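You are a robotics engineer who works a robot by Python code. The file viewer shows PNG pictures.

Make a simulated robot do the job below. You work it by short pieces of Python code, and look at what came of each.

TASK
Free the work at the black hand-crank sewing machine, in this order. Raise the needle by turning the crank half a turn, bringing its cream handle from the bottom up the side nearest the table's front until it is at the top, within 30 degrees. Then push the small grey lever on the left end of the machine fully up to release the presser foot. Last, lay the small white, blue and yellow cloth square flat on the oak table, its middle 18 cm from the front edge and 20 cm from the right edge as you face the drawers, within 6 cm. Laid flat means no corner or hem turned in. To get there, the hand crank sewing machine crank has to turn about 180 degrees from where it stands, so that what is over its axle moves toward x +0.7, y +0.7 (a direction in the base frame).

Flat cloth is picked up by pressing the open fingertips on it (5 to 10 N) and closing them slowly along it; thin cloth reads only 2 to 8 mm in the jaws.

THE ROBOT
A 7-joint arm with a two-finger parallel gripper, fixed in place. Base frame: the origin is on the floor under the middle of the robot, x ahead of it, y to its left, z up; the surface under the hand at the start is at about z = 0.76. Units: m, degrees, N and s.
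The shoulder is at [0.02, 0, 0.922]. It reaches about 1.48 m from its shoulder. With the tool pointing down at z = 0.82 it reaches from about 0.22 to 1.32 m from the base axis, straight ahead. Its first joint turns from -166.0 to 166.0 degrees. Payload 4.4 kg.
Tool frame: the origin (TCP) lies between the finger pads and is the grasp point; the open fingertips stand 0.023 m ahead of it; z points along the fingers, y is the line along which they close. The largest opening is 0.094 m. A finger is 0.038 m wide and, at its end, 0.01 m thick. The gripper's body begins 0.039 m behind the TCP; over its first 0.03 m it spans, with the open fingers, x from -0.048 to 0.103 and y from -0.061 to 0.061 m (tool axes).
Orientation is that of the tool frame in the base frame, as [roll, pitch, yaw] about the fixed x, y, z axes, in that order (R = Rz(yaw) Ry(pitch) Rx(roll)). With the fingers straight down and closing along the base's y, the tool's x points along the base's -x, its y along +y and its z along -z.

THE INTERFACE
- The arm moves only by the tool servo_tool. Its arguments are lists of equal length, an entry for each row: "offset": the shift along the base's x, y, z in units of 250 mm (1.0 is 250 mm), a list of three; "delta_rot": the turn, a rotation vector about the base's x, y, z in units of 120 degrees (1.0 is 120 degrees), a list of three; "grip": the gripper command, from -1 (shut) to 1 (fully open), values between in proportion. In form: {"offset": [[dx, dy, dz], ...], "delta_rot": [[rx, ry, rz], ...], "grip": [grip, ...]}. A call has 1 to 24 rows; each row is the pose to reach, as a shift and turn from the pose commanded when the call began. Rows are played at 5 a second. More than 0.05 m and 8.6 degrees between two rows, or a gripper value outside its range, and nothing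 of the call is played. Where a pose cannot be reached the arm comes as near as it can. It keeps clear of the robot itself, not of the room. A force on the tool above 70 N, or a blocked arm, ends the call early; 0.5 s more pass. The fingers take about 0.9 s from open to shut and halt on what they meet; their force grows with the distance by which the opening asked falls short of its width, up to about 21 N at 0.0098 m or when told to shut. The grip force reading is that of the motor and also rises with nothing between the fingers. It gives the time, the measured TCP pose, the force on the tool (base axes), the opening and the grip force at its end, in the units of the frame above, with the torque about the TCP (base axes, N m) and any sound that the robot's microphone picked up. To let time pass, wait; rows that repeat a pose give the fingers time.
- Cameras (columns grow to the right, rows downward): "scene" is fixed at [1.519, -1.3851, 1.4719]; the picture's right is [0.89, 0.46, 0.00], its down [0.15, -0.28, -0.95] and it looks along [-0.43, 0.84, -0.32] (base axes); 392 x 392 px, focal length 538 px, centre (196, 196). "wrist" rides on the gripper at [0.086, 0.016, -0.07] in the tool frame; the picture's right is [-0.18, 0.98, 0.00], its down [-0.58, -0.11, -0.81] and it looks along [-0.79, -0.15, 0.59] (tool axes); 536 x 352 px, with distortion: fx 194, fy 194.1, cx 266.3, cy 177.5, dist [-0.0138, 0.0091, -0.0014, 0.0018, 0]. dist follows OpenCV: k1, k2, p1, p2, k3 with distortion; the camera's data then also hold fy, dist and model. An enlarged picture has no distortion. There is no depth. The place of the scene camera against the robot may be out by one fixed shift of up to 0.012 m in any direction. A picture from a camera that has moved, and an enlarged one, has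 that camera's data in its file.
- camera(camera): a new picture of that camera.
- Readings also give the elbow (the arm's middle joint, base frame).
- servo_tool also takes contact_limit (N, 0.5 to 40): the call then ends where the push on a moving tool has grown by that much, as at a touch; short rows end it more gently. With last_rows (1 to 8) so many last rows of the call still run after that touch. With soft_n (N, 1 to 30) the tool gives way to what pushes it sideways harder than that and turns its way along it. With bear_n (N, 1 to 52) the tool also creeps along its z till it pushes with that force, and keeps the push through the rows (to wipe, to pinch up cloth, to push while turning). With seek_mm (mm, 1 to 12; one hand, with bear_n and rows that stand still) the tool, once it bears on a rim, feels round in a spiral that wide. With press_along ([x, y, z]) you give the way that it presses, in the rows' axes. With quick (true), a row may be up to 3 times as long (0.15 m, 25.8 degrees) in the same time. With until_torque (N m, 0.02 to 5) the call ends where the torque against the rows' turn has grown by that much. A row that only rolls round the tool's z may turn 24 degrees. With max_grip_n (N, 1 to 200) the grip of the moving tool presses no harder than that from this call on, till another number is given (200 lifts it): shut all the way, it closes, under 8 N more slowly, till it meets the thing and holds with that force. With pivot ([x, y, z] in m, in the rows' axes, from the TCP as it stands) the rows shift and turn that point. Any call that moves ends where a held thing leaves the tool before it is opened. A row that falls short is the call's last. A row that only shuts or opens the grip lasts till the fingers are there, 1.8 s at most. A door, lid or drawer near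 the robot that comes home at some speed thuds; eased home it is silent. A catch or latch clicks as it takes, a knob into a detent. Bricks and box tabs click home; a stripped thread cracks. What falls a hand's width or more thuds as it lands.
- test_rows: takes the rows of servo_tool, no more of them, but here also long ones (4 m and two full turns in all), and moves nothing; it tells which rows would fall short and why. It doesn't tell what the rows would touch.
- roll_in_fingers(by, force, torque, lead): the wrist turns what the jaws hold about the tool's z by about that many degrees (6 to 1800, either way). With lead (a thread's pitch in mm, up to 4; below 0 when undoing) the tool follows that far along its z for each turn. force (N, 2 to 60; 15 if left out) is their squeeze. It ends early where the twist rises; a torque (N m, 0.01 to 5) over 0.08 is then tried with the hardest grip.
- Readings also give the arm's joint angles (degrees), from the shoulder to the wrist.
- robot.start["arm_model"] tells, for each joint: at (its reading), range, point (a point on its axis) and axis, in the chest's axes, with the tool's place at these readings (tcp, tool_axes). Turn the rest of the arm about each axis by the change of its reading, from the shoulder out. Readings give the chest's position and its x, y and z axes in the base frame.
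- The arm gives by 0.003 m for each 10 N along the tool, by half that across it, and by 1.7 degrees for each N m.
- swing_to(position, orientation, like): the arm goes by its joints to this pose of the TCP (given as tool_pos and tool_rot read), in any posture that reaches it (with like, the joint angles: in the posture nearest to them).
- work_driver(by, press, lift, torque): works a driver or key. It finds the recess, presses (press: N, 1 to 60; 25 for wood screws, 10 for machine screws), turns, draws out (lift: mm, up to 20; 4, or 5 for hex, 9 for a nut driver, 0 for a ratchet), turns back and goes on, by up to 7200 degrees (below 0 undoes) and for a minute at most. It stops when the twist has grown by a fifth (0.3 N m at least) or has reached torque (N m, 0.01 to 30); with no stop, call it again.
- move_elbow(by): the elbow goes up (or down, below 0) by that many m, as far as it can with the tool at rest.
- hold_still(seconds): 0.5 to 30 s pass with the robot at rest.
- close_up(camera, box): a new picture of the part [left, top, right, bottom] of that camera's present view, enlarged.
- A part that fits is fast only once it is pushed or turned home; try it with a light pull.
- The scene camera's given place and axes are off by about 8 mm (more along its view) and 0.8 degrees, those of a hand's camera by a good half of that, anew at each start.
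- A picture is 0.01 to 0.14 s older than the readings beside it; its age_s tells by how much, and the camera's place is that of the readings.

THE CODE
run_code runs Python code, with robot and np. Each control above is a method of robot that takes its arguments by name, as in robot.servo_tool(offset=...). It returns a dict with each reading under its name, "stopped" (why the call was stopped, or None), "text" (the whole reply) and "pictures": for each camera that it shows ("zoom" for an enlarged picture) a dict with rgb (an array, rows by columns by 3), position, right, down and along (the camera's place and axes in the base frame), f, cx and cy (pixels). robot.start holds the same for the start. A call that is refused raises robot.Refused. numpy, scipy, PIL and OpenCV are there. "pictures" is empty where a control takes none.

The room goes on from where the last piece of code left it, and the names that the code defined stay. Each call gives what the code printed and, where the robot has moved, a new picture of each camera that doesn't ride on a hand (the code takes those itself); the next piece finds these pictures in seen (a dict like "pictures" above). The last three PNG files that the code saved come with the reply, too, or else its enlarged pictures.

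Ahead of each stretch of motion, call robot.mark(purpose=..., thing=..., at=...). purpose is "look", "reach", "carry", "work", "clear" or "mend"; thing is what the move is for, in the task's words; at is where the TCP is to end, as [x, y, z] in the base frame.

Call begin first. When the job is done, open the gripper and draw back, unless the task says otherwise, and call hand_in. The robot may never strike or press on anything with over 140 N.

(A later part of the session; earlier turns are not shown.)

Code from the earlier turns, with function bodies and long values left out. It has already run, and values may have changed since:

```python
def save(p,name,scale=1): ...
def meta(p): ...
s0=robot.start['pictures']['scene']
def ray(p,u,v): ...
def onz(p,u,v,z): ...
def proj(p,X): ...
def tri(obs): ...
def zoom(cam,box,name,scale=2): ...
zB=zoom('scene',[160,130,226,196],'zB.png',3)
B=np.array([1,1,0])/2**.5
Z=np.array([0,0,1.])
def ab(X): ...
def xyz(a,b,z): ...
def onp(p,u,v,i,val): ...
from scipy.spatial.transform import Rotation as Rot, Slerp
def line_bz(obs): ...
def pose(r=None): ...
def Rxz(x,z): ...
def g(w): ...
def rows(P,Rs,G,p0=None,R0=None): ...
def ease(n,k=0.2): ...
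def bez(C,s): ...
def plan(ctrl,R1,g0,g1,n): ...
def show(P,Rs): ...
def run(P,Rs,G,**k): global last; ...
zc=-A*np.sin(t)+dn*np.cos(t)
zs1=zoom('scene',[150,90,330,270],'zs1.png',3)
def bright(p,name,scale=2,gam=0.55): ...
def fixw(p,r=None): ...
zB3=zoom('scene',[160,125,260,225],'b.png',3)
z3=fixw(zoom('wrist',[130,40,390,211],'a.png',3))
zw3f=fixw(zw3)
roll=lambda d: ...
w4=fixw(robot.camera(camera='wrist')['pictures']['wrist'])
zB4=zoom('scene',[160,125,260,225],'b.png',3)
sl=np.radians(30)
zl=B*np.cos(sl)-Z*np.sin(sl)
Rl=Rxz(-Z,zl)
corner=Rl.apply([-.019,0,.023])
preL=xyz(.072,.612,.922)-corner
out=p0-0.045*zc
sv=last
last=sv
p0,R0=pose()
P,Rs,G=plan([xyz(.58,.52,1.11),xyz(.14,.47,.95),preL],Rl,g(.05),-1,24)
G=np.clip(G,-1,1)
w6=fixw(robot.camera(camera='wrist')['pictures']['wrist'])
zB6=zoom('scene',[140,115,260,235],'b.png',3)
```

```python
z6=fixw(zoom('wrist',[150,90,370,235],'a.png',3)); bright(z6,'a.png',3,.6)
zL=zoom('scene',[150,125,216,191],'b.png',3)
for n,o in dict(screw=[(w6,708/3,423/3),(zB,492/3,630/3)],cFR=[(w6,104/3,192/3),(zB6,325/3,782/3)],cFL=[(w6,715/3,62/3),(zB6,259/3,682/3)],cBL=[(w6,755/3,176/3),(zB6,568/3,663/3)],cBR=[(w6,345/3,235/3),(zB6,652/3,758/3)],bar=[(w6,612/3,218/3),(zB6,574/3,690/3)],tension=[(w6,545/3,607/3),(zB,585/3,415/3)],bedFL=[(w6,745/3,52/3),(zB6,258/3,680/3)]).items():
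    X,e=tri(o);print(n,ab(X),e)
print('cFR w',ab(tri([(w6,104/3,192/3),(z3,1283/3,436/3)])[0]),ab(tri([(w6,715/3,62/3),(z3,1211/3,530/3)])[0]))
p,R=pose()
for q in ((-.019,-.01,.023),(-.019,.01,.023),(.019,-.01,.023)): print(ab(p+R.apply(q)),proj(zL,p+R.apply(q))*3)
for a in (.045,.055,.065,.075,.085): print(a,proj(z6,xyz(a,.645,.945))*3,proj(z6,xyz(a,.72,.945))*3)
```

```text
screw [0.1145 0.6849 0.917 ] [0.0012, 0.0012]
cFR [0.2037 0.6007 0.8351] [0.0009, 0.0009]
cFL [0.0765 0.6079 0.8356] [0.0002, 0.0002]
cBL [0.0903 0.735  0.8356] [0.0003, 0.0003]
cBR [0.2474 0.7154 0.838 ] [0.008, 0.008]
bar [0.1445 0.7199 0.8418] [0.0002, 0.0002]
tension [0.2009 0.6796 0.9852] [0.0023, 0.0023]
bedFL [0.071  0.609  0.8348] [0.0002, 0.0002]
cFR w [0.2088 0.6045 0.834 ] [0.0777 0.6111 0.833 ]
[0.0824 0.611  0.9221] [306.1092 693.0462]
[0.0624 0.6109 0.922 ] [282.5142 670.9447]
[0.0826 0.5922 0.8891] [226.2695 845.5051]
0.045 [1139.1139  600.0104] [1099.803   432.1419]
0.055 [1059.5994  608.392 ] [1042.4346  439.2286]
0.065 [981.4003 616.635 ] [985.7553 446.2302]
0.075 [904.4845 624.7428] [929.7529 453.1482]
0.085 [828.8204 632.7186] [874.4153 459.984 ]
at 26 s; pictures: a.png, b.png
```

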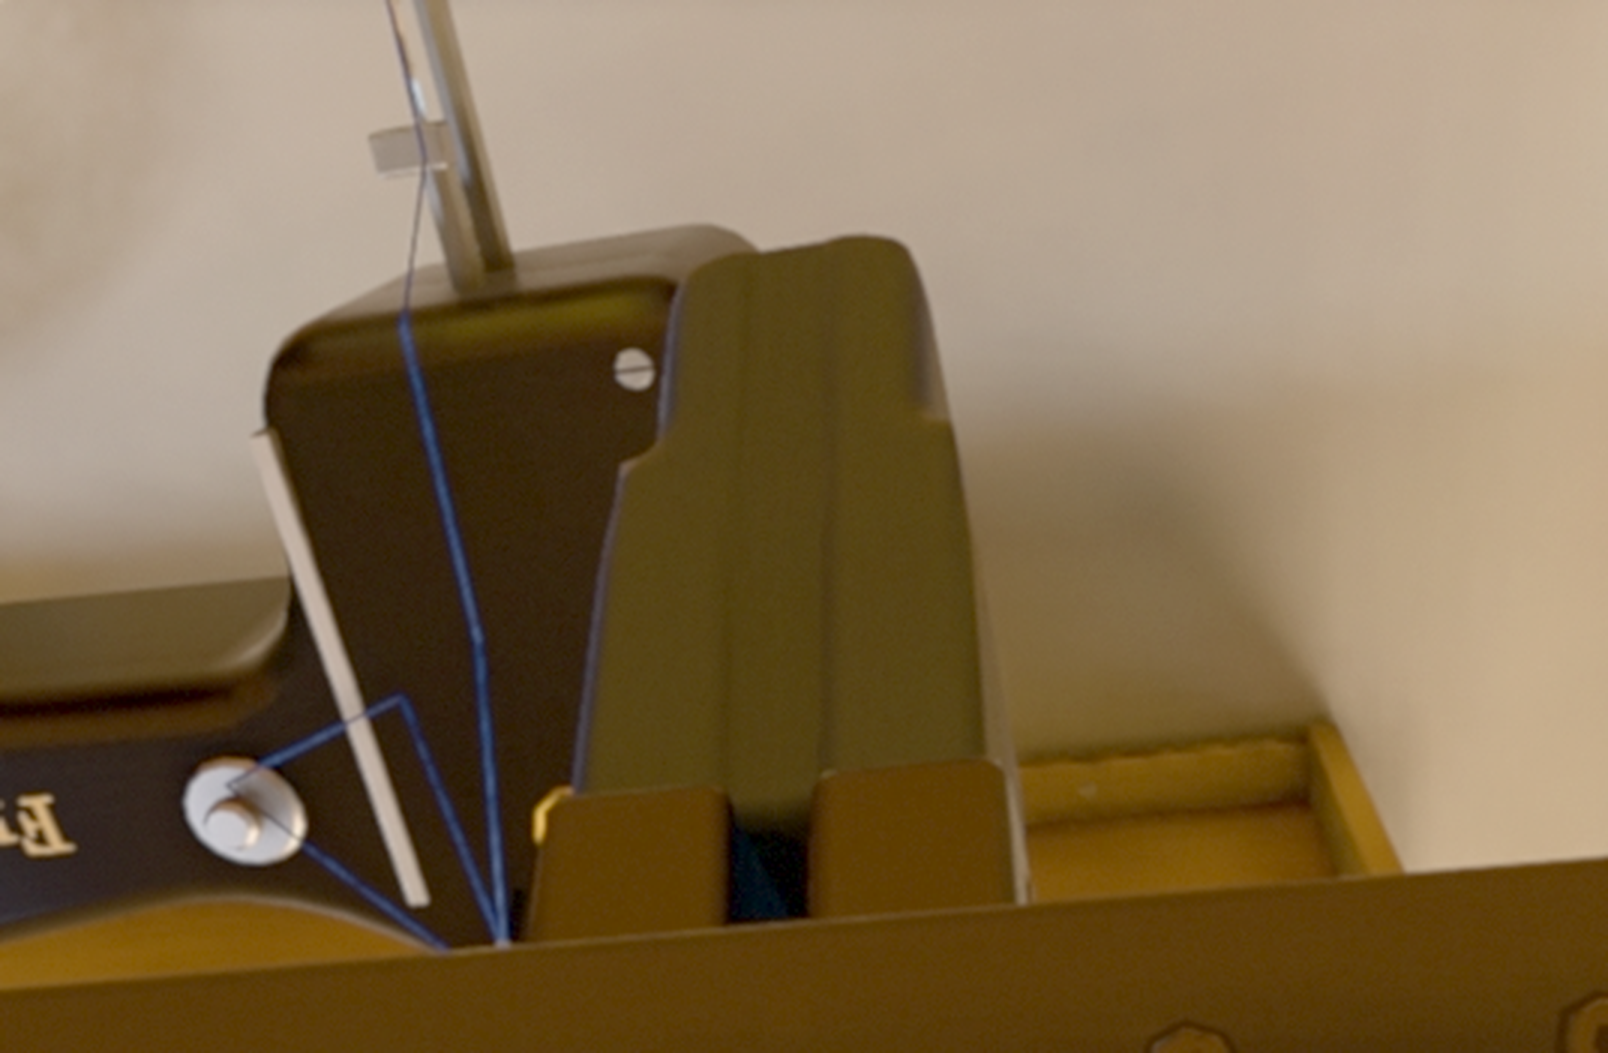

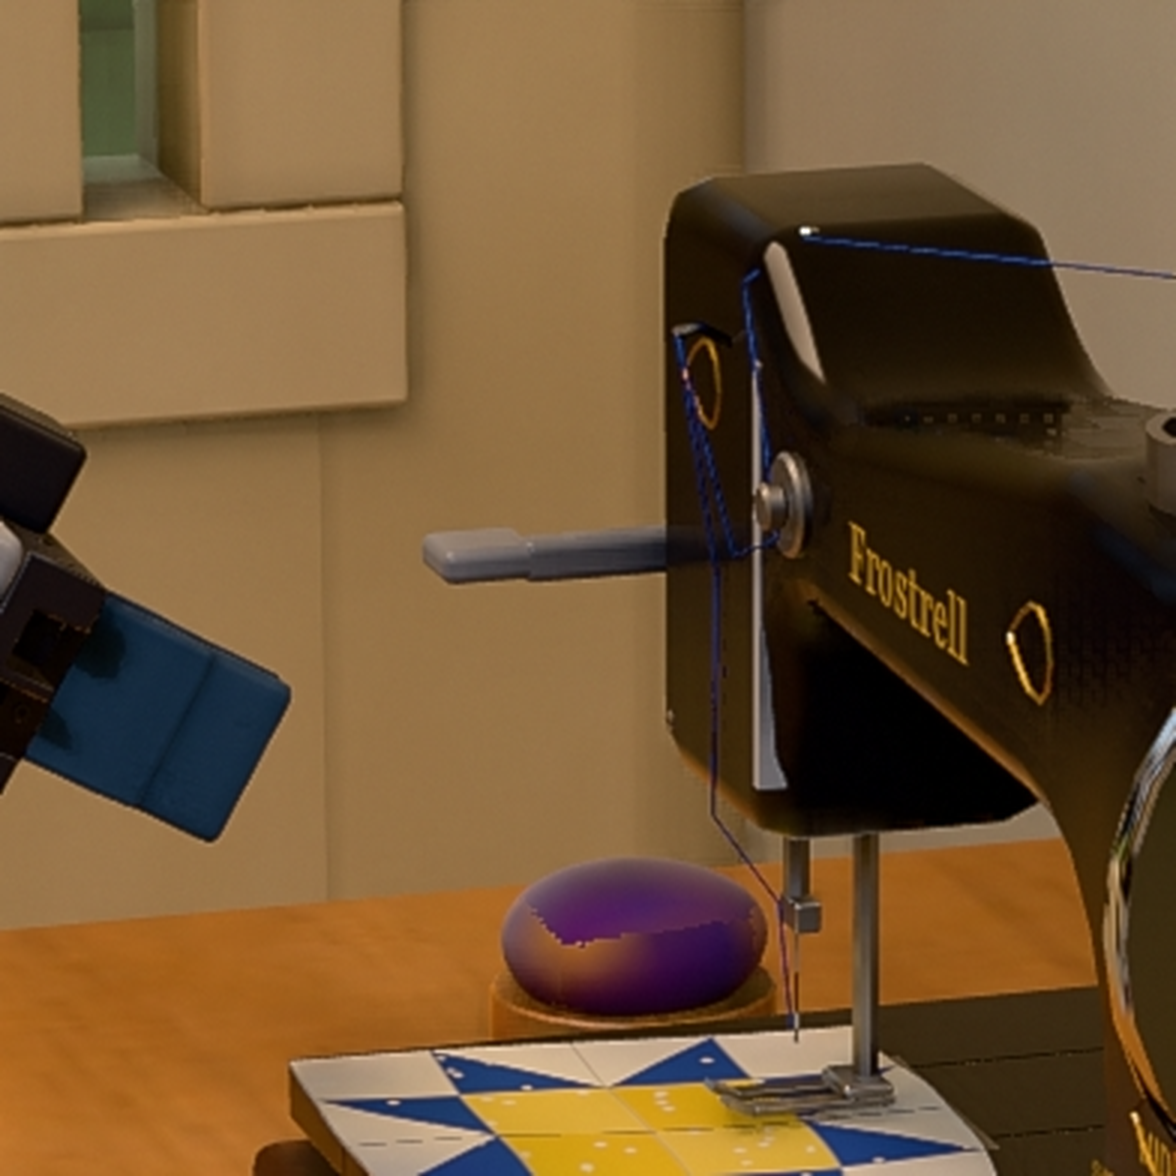

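```python
print('head left',onp(z6,745/3,246/3,1,.75),onp(z6,745/3,246/3,1,.72))
under=xyz(.087,.656,.932)-corner
robot.mark(purpose='reach',thing='small grey lever',at=under.tolist())
P,Rs,G=plan([xyz(.087,.650,.922)-corner,under],Rl,-1,-1,6); run(P,Rs,G)
L=.088; th=np.radians(np.linspace(0,25,9))
P=[under+xyz(0,L*(1-np.cos(x)),.007+L*np.sin(x)) for x in th]
robot.mark(purpose='work',thing='small grey lever',at=P[-1].tolist())
run(P,[Rl]*9,[-1]*9,contact_limit=10)
zL2=zoom('scene',[150,125,216,191],'b.png',3)
w7=fixw(robot.camera(camera='wrist')['pictures']['wrist']); bright(w7,'a.png',2,.7)
```

```text
head left [0.107  0.75   0.9089] [0.1012 0.72   0.9049]
time: 27.7
tool_pos: [0.5064, 0.3814, 0.9254]
tool_rot: [-179.8, 59.9, -134.8]
ft_force: [-0.7, 0.1, 0.2]
torque: [-0.04, 0.03, 0.0]
gripper_width: 0.0001
grasp_force: 17.1
joint angles: [-35.9, -49.3, 82.8, 98.7, 146.3, 14.1, -151.8]
elbow: [-0.0018, -0.0156, 1.3969]
joints allow a turn about the tool's z of: [340.0, -40.0]
chest position: [-0.0005, 0.0003, 0.9221]
chest axes: [[1.0, 0.0, 0.0], [0.0, 1.0, 0.0], [0.0, 0.0, 1.0]]
tcp ab [0.0884 0.6278 0.9254] F ab [-0.5657 -0.4243  0.2   ]
time: 30.0
tool_pos: [0.5099, 0.3861, 0.974]
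tool_rot: [179.3, 60.0, -135.6]
ft_force: [-0.1, -0.2, -0.2]
torque: [-0.01, 0.0, 0.01]
gripper_width: 0.0001
grasp_force: 16.6
joint angles: [-36.1, -49.9, 79.6, 98.6, 135.3, 11.3, -140.1]
elbow: [-0.0211, -0.0286, 1.4108]
joints allow a turn about the tool's z of: [340.0, -80.0]
chest position: [-0.0005, 0.0003, 0.9221]
chest axes: [[1.0, 0.0, 0.0], [0.0, 1.0, 0.0], [0.0, 0.0, 1.0]]
tcp ab [0.0875 0.6336 0.974 ] F ab [ 0.0707 -0.2121 -0.2   ]
at 30 s; pictures: scene, b.png, a.png
```

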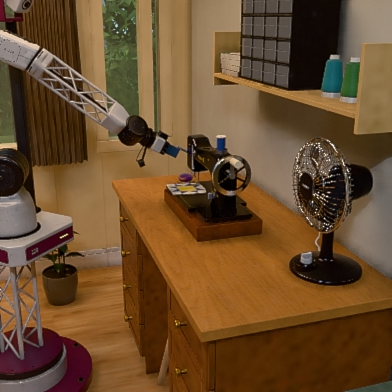

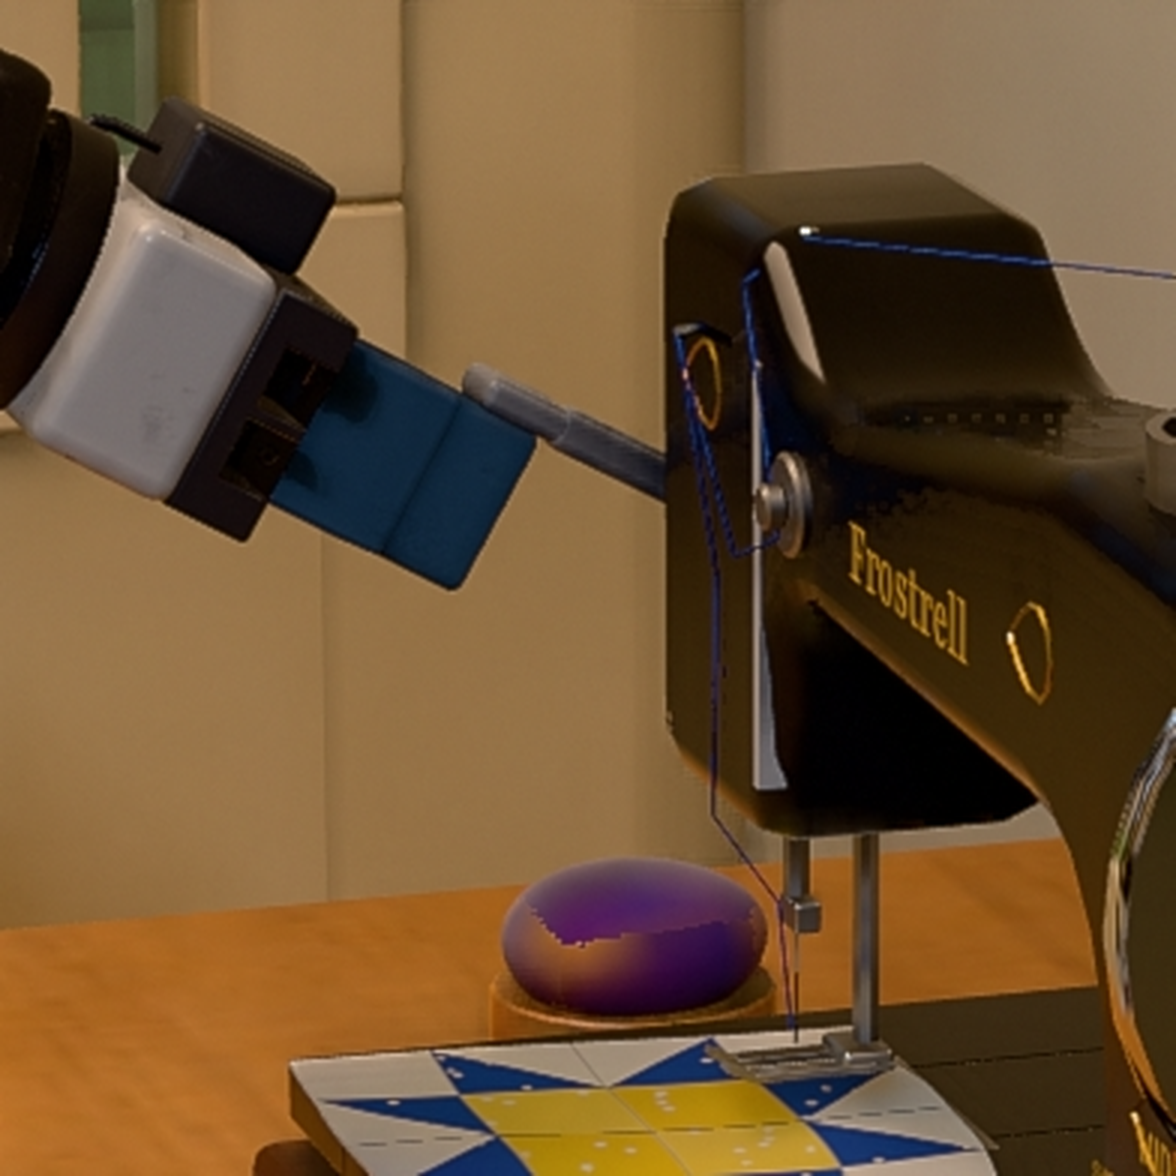

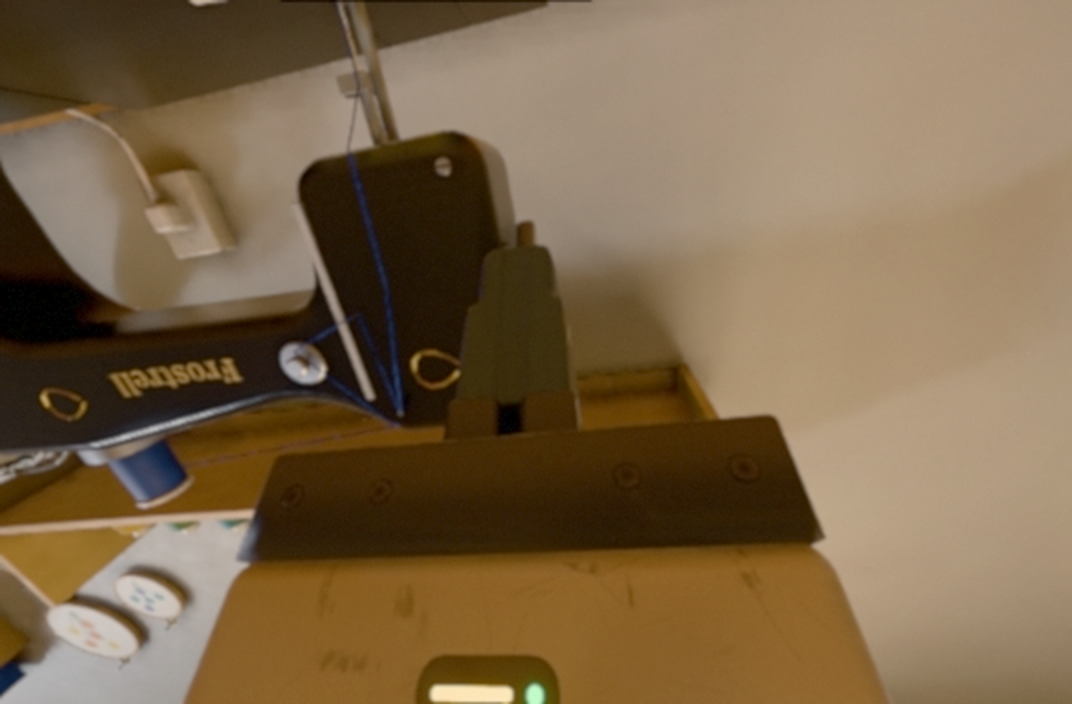

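```python
piv=onp(zL2,784/3,541/3,0,.092)+np.array([0,.003,0]); print(piv)
p0,R0=pose(); c=ab(p0+corner); d=c-piv; rr=np.hypot(d[1],d[2]); t0=np.arctan2(d[2],-d[1]); print(rr,np.degrees(t0))
th=t0+np.radians(np.linspace(2.5,50,20))
P=[p0+xyz(0,-rr*(np.cos(x)-np.cos(t0)),rr*(np.sin(x)-np.sin(t0))) for x in th]
robot.mark(purpose='work',thing='small grey lever',at=P[9].tolist())
run(P,[R0]*20,[-1]*20,contact_limit=5)
zL3=zoom('scene',[150,125,216,191],'b.png',3)
```

```text
[0.092  0.7209 0.9503]
0.06462765726385608 26.303027216892424
time: 32.2
tool_pos: [0.5157, 0.3936, 0.9871]
tool_rot: [179.3, 59.9, -135.7]
ft_force: [-0.3, -0.2, -0.3]
torque: [-0.03, -0.01, 0.0]
gripper_width: 0.0001
grasp_force: 17.1
joint angles: [-36.4, -48.0, 77.6, 98.1, 134.0, 10.6, -138.5]
elbow: [-0.0138, -0.0246, 1.4163]
joints allow a turn about the tool's z of: [340.0, -90.0]
chest position: [-0.0005, 0.0003, 0.9221]
chest axes: [[1.0, 0.0, 0.0], [0.0, 1.0, 0.0], [0.0, 0.0, 1.0]]
heard: click
stopped in row 8: the force on the tool changed by as much as was asked; the commanded pose now lies on the row's line, as far along as the tool got
tcp ab [0.0863 0.643  0.9871] F ab [-0.0707 -0.3536 -0.3   ]
at 32 s; pictures: scene, b.png
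```

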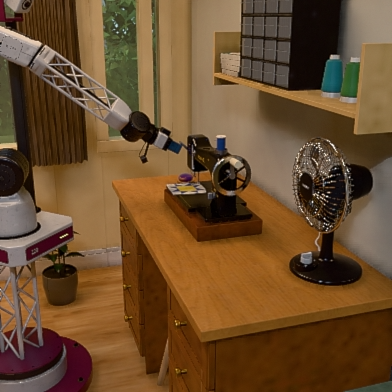

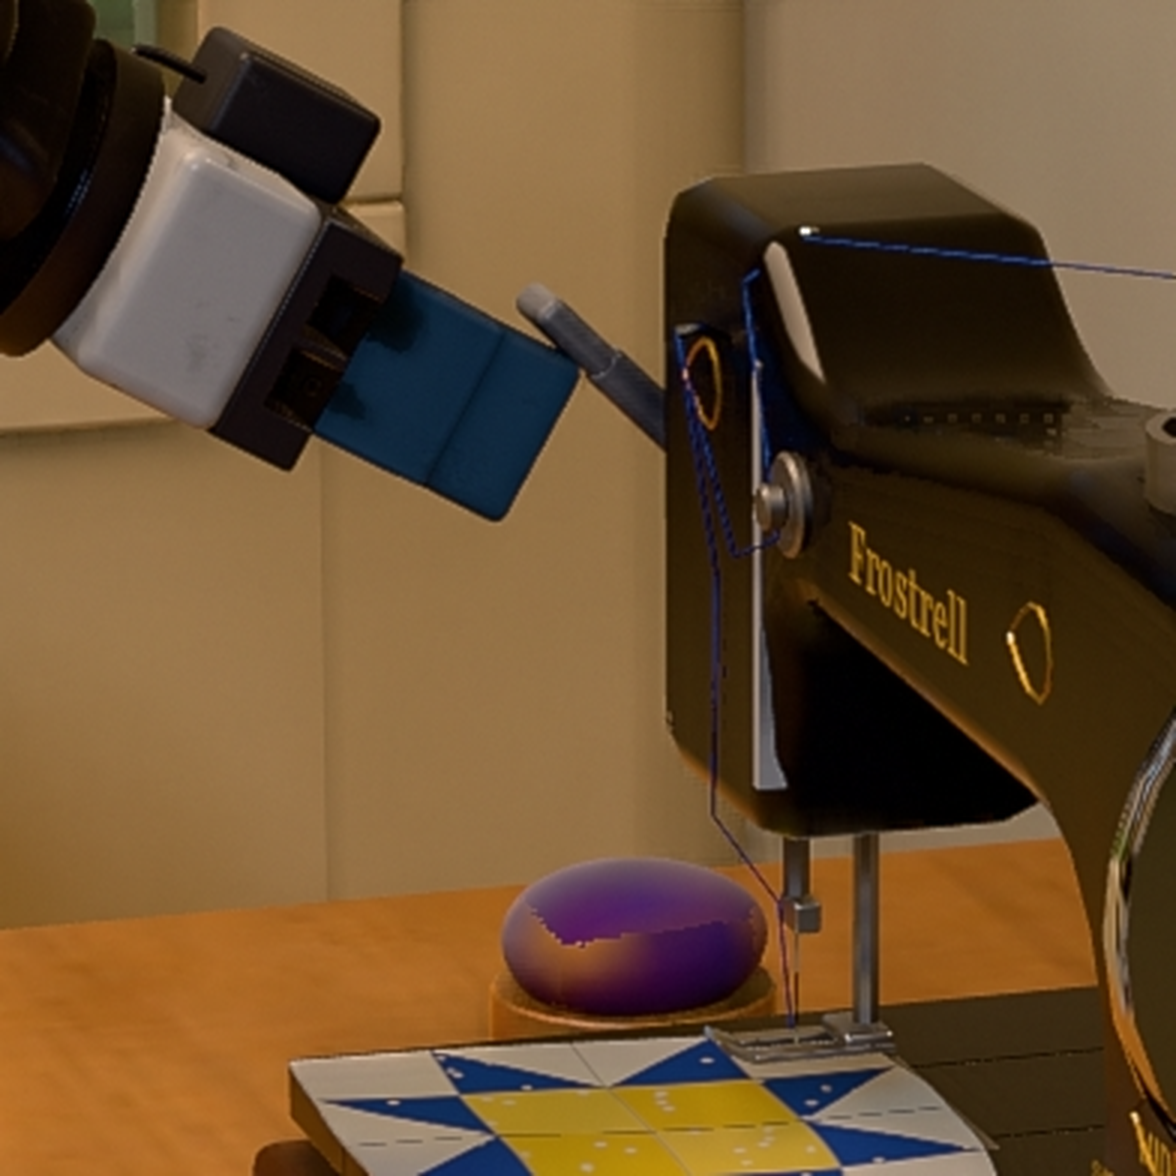

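```python
tipn=onp(zL3,535/3,303/3,0,.092)+np.array([0,.003,0]); print('lever angle',np.degrees(np.arctan2(tipn[2]-piv[2],piv[1]-tipn[1])))
tl=np.radians(15)
Rk=Rot.from_euler('z',-4,degrees=True)*Rxz(-B,B*np.sin(tl)-Z*np.cos(tl))
low=Rk.apply([.019,0,.023])
preK=xyz(.143,.622,.852)-low
P,Rs,G=plan([xyz(.085,.55,.975),xyz(.143,.59,.94),preK],Rk,-1,g(.06),18)
s=ease(18); G=[-1+(g(.06)+1)*np.clip((x-.3)/.5,0,1) for x in s]
show(P[1::2],Rs[1::2])
t=robot.test_rows(**rows(P,Rs,G))['text']; print(t)
if 'every row' in t:
    robot.mark(purpose='reach',thing='cloth square',at=(xyz(.143,.626,.834)-low).tolist())
    run(P,Rs,G)
    w8=fixw(robot.camera(camera='wrist')['pictures']['wrist']); bright(w8,'a.png',3,.7)
    zK=zoom('scene',[135,115,235,215],'b.png',3)
```

```text
lever angle 45.44759913028331
tcp [0.0864 0.6328 0.9856] wrist [0.0864 0.4824 1.0789] cam [0.0696 0.5207 0.9377]
tcp [0.0895 0.609  0.9799] wrist [0.0887 0.4677 1.0864] cam [0.0718 0.4932 0.9423]
tcp [0.0975 0.5923 0.9705] wrist [0.0959 0.4633 1.0918] cam [0.0786 0.4732 0.9458]
tcp [0.1083 0.5866 0.9585] wrist [0.1061 0.4715 1.0929] cam [0.0884 0.4656 0.9468]
tcp [0.1203 0.5897 0.9436] wrist [0.1175 0.4899 1.0898] cam [0.0993 0.4684 0.9452]
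tcp [0.1314 0.5998 0.926 ] wrist [0.1283 0.5164 1.0821] cam [0.1094 0.4796 0.9407]
tcp [0.1398 0.6147 0.9054] wrist [0.1366 0.5487 1.0696] cam [0.1169 0.4969 0.9331]
tcp [0.1435 0.6293 0.886 ] wrist [0.1403 0.5784 1.0556] cam [0.1198 0.5147 0.9243]
tcp [0.1439 0.6344 0.8791] wrist [0.1407 0.5887 1.0501] cam [0.1199 0.5211 0.9209]
every row is in reach
time: 36.6
tool_pos: [0.5517, 0.3481, 0.8787]
tool_rot: [-179.7, 15.2, -138.8]
ft_force: [-0.5, -0.7, 0.3]
torque: [-0.01, 0.01, -0.02]
gripper_width: 0.0601
grasp_force: 0.0
joint angles: [-32.7, 19.2, -7.2, 137.4, 7.4, 15.7, -15.4]
elbow: [0.2112, 0.1231, 1.5604]
joints allow a turn about the tool's z of: [180.0, -150.0]
chest position: [-0.0005, 0.0003, 0.9221]
chest axes: [[1.0, 0.0, 0.0], [0.0, 1.0, 0.0], [0.0, 0.0, 1.0]]
tcp ab [0.144  0.6363 0.8787] F ab [ 0.1414 -0.8485  0.3   ]
at 37 s; pictures: scene, a.png, b.png
```

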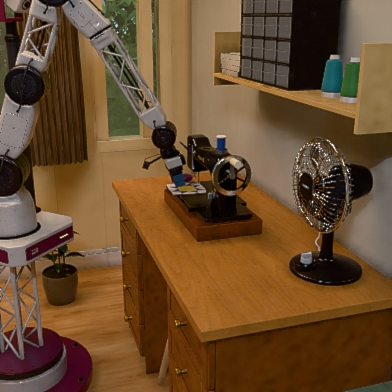

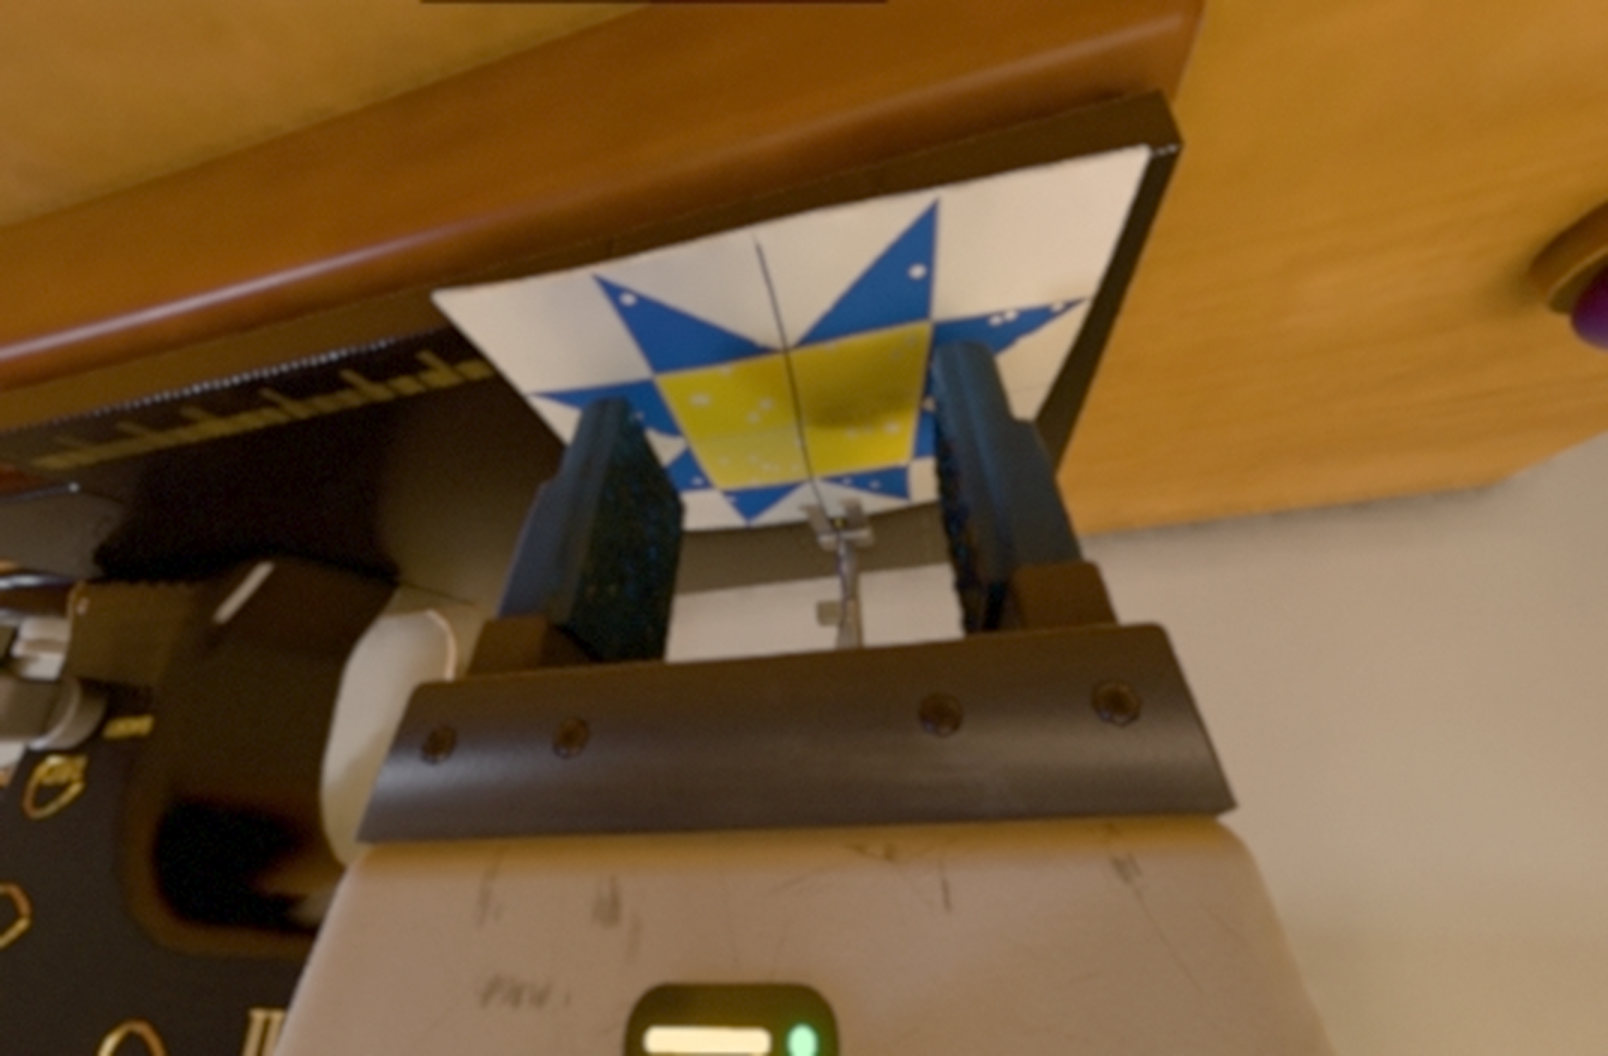

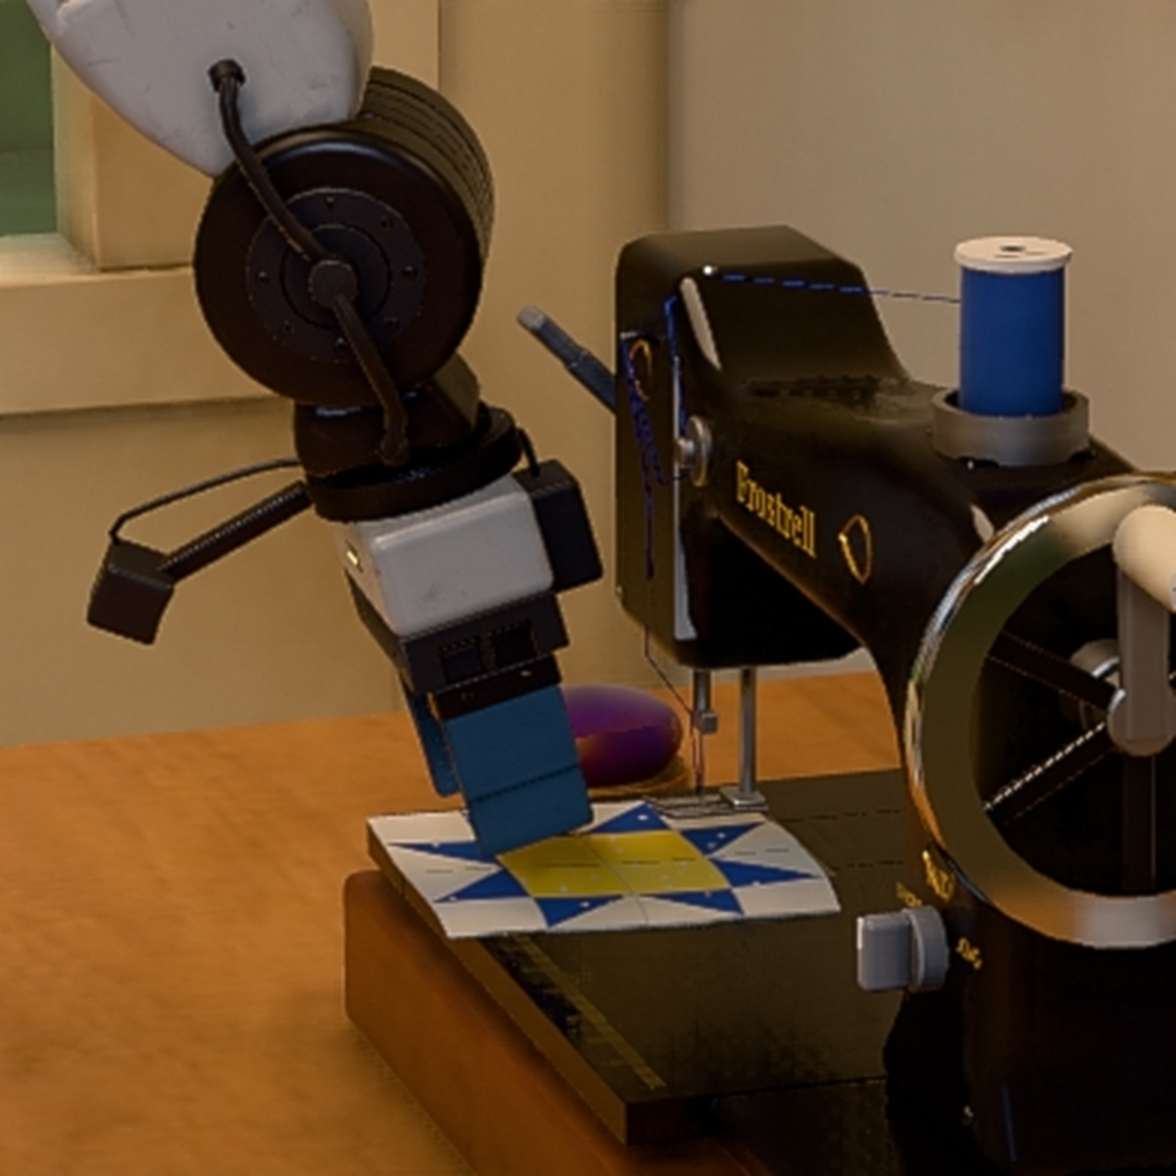

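```python
print(onp(w8,432/3,293/3,2,.833),onp(w8,1150/3,146/3,2,.833),onp(w8,785/3,350/3,2,.833))
P,Rs,G=plan([xyz(.143,.627,.826)-low],Rk,g(.06),g(.06),10)
run(P,Rs,G,contact_limit=3)
print('low corner',ab(pose()[0]+low))
zK=zoom('scene',[150,140,216,206],'b.png',3)
w9=fixw(robot.camera(camera='wrist')['pictures']['wrist']); bright(w9,'a.png',2,.7)
```

```text
[0.2059 0.6016 0.833 ] [0.0779 0.6087 0.833 ] [0.1452 0.6384 0.833 ]
time: 38.7
tool_pos: [0.5514, 0.3493, 0.8637]
tool_rot: [-179.7, 15.2, -138.8]
ft_force: [0.3, 0.4, 1.9]
torque: [-0.01, 0.04, -0.01]
gripper_width: 0.0599
grasp_force: 0.0
joint angles: [-32.7, 20.2, -6.4, 137.1, 8.2, 14.3, -16.1]
elbow: [0.2266, 0.1312, 1.5555]
joints allow a turn about the tool's z of: [190.0, -150.0]
chest position: [-0.0005, 0.0003, 0.9221]
chest axes: [[1.0, 0.0, 0.0], [0.0, 1.0, 0.0], [0.0, 0.0, 1.0]]
stopped in row 8: the force on the tool changed by as much as was asked; the commanded pose now lies on the row's line, as far along as the tool got
tcp ab [0.1429 0.6369 0.8637] F ab [-0.0707  0.495   1.9   ]
low corner [0.142  0.6245 0.8366]
at 39 s; pictures: scene, b.png, a.png
```

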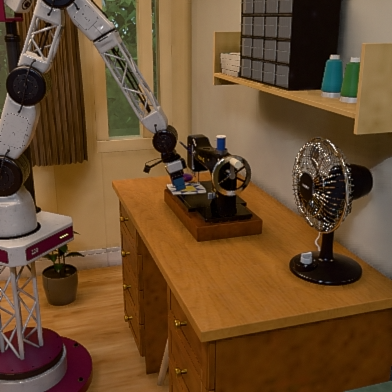

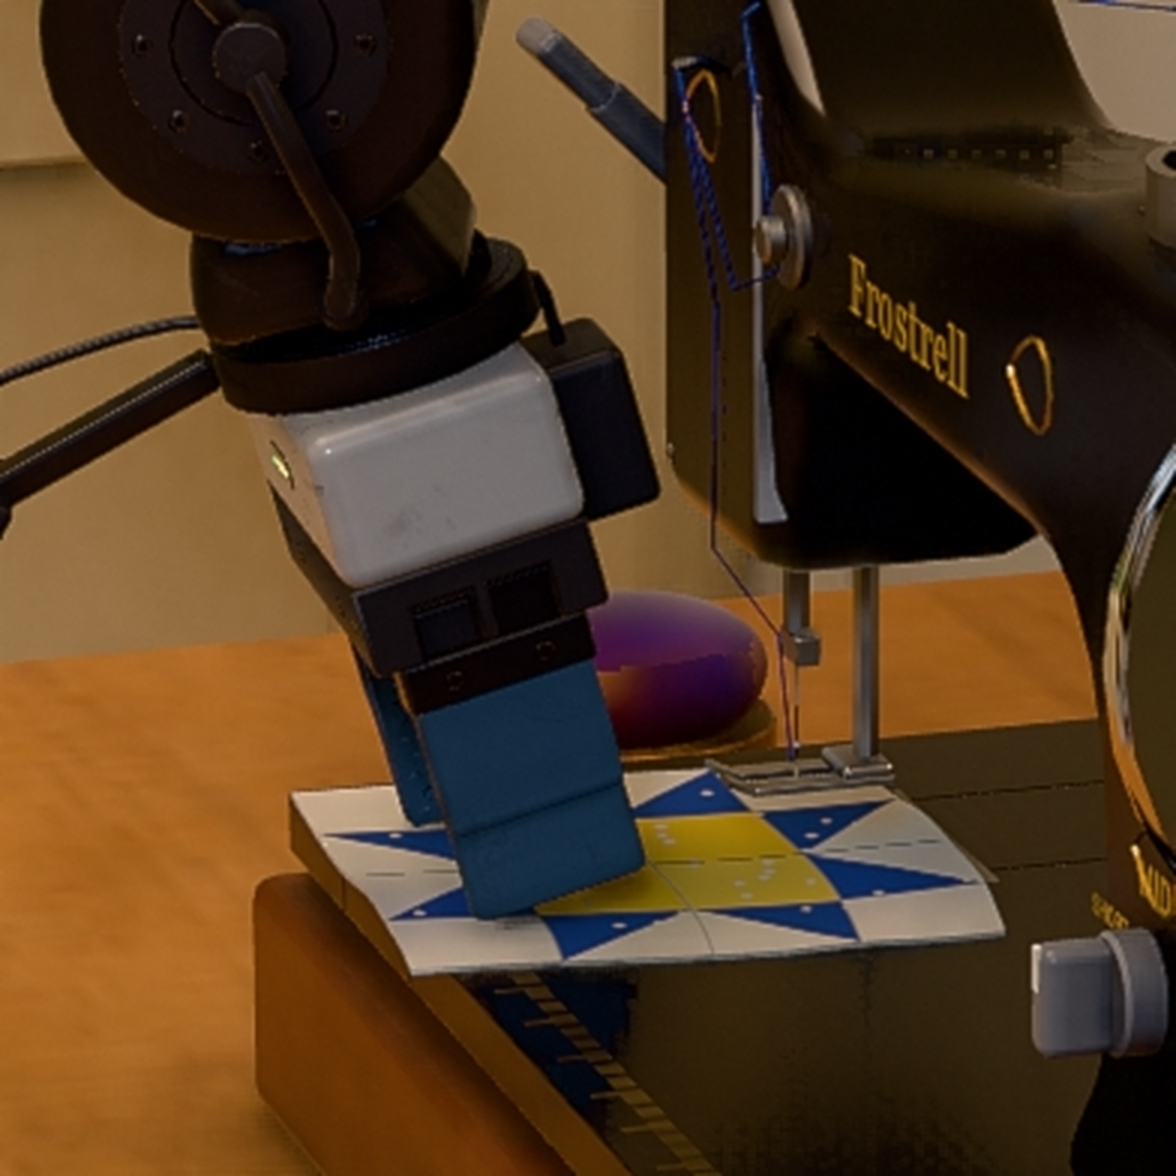

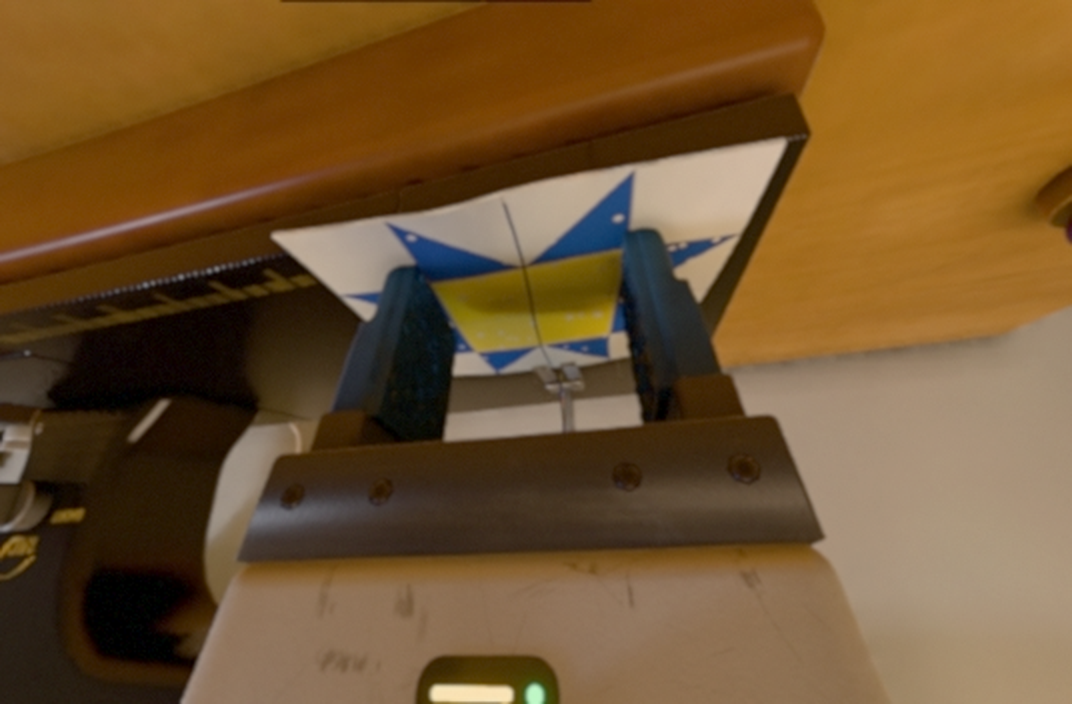

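```python
p0,R0=pose()
robot.mark(purpose='work',thing='cloth square',at=p0.tolist())
G=[g(.06)]*4+list(np.linspace(g(.06),-1,15)[1:])+[-1]*2
run([p0]*len(G),[R0]*len(G),G,bear_n=7,press_along=[0,0,-1])
zK=zoom('scene',[150,140,216,206],'b.png',3)
w9=fixw(robot.camera(camera='wrist')['pictures']['wrist']); bright(w9,'a.png',2,.7)
```

```text
time: 51.3
tool_pos: [0.5528, 0.3489, 0.8631]
tool_rot: [-179.8, 14.8, -139.1]
ft_force: [-0.1, 0.9, 6.2]
mean force: [-0.01, 0.27, 6.77]
torque: [-0.07, 0.06, 0.0]
gripper_width: 0.0025
grasp_force: 20.4
joint angles: [-32.8, 20.0, -6.0, 136.8, 7.7, 14.7, -15.4]
elbow: [0.2266, 0.1312, 1.5555]
joints allow a turn about the tool's z of: [190.0, -150.0]
chest position: [-0.0005, 0.0003, 0.9221]
chest axes: [[1.0, 0.0, 0.0], [0.0, 1.0, 0.0], [0.0, 0.0, 1.0]]
tcp ab [0.1442 0.6376 0.8631] F ab [-0.7071  0.5657  6.2   ]
at 51 s; pictures: scene, b.png, a.png
```

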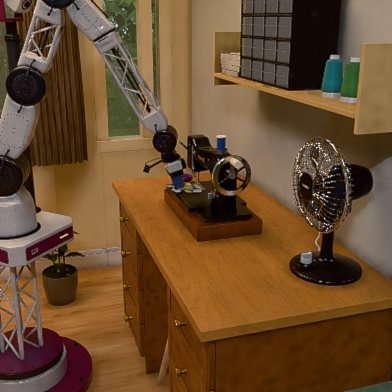

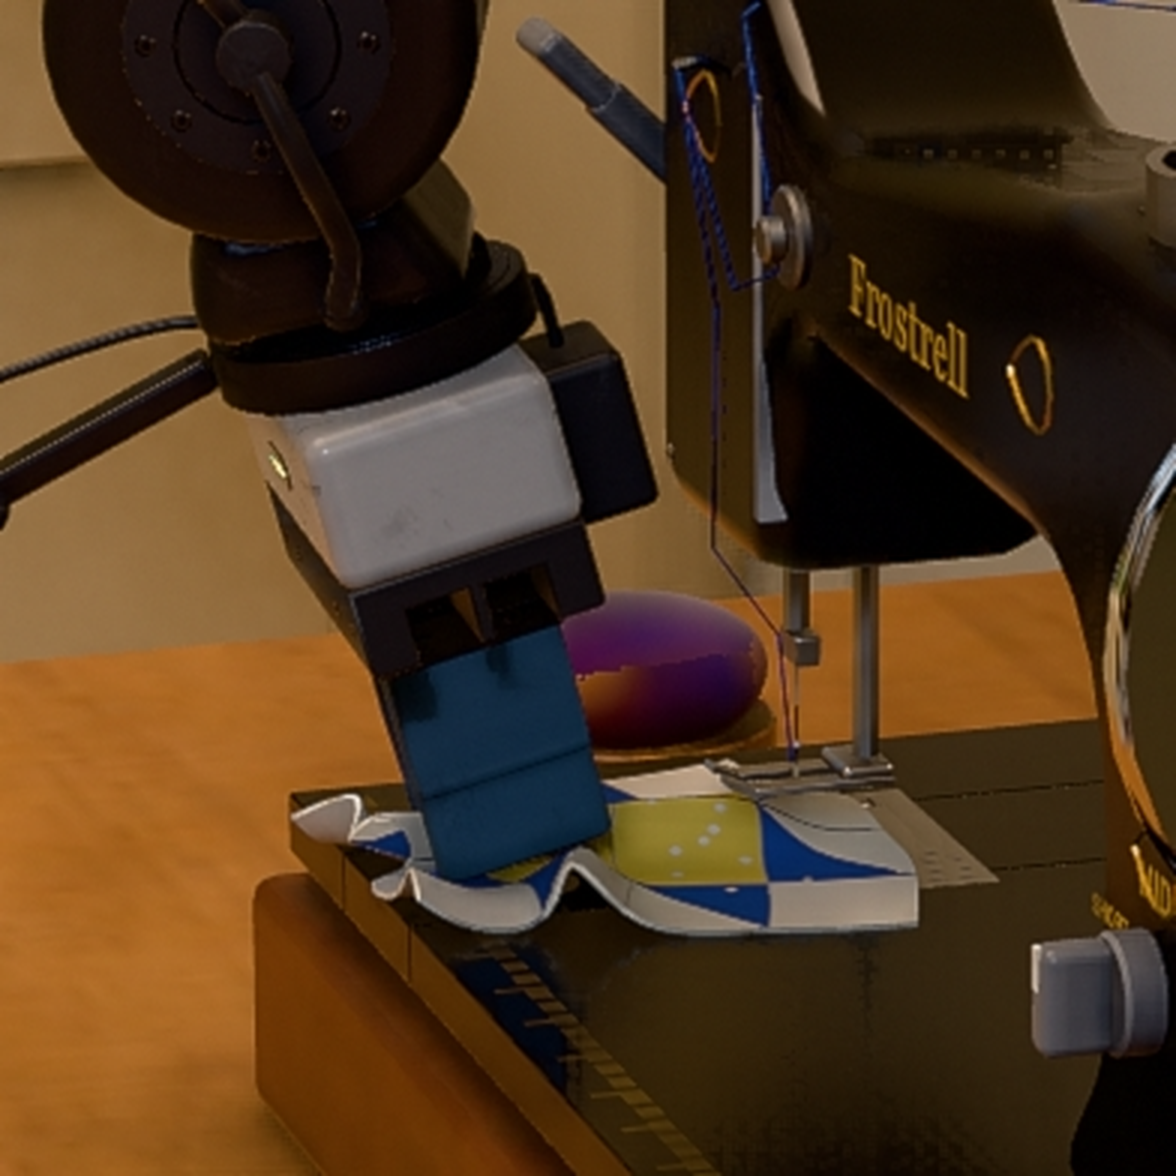

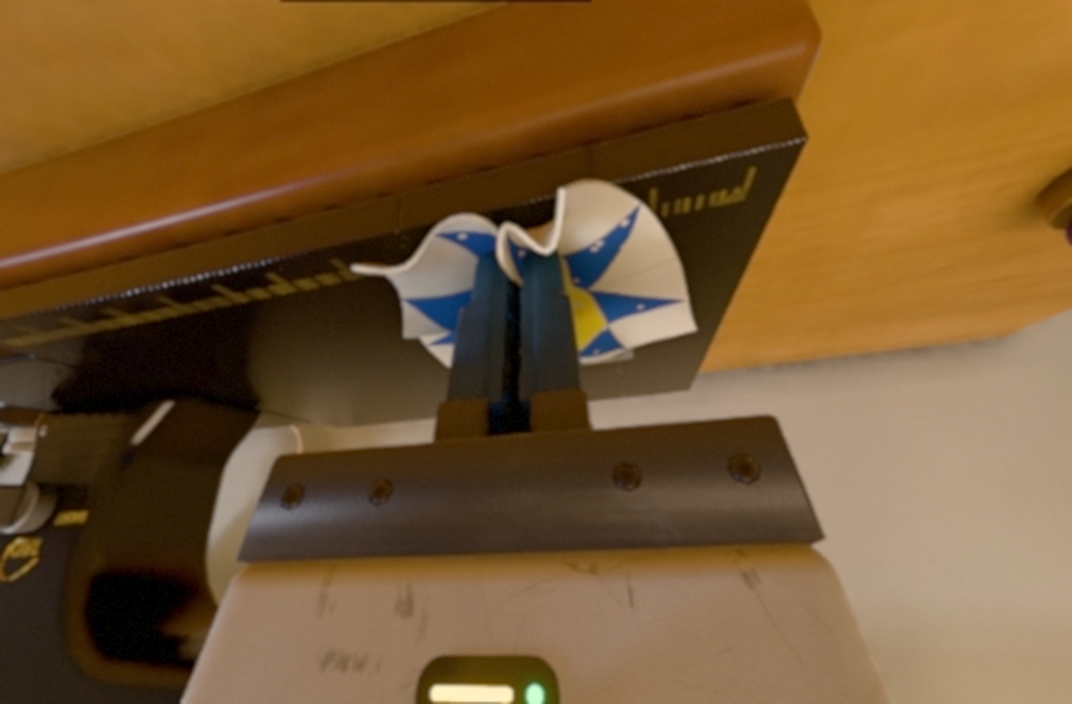

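```python
p0,R0=pose()
tgt=xyz(.798,.629,.76)
robot.mark(purpose='carry',thing='cloth square',at=(xyz(.795,.585,.762)-low).tolist())
P,Rs,G=plan([p0+xyz(0,-.005,.018),p0+xyz(0,-.06,-.002),p0+xyz(0,-.10,.02),p0+xyz(.02,-.115,.07)],R0,-1,-1,16)
print([np.round(ab(p-p0),3).tolist() for p in P])
run(P,Rs,G)
zK=zoom('scene',[125,125,235,235],'b.png',3)
w9=fixw(robot.camera(camera='wrist')['pictures']['wrist']); bright(w9,'a.png',2,.7)
```

```text
[[0.0, -0.0, 0.001], [0.0, -0.002, 0.003], [0.0, -0.005, 0.006], [0.0, -0.013, 0.007], [0.0, -0.022, 0.009], [0.0, -0.033, 0.009], [0.001, -0.044, 0.011], [0.001, -0.056, 0.013], [0.002, -0.068, 0.017], [0.004, -0.079, 0.022], [0.006, -0.089, 0.029], [0.009, -0.099, 0.039], [0.013, -0.107, 0.05], [0.016, -0.112, 0.061], [0.019, -0.114, 0.068], [0.02, -0.115, 0.07]]
time: 54.9
tool_pos: [0.4838, 0.2544, 0.9313]
tool_rot: [-179.9, 14.9, -139.1]
ft_force: [-0.2, -0.8, -0.6]
torque: [-0.02, 0.0, -0.01]
gripper_width: 0.0025
grasp_force: 20.8
joint angles: [-27.6, -4.3, 14.8, 134.2, 9.0, 21.1, -21.3]
elbow: [0.0942, 0.0387, 1.5806]
joints allow a turn about the tool's z of: [190.0, -150.0]
chest position: [-0.0005, 0.0003, 0.9221]
chest axes: [[1.0, 0.0, 0.0], [0.0, 1.0, 0.0], [0.0, 0.0, 1.0]]
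tcp ab [0.1622 0.522  0.9313] F ab [ 0.4243 -0.7071 -0.6   ]
at 56 s; pictures: scene, b.png, a.png
```

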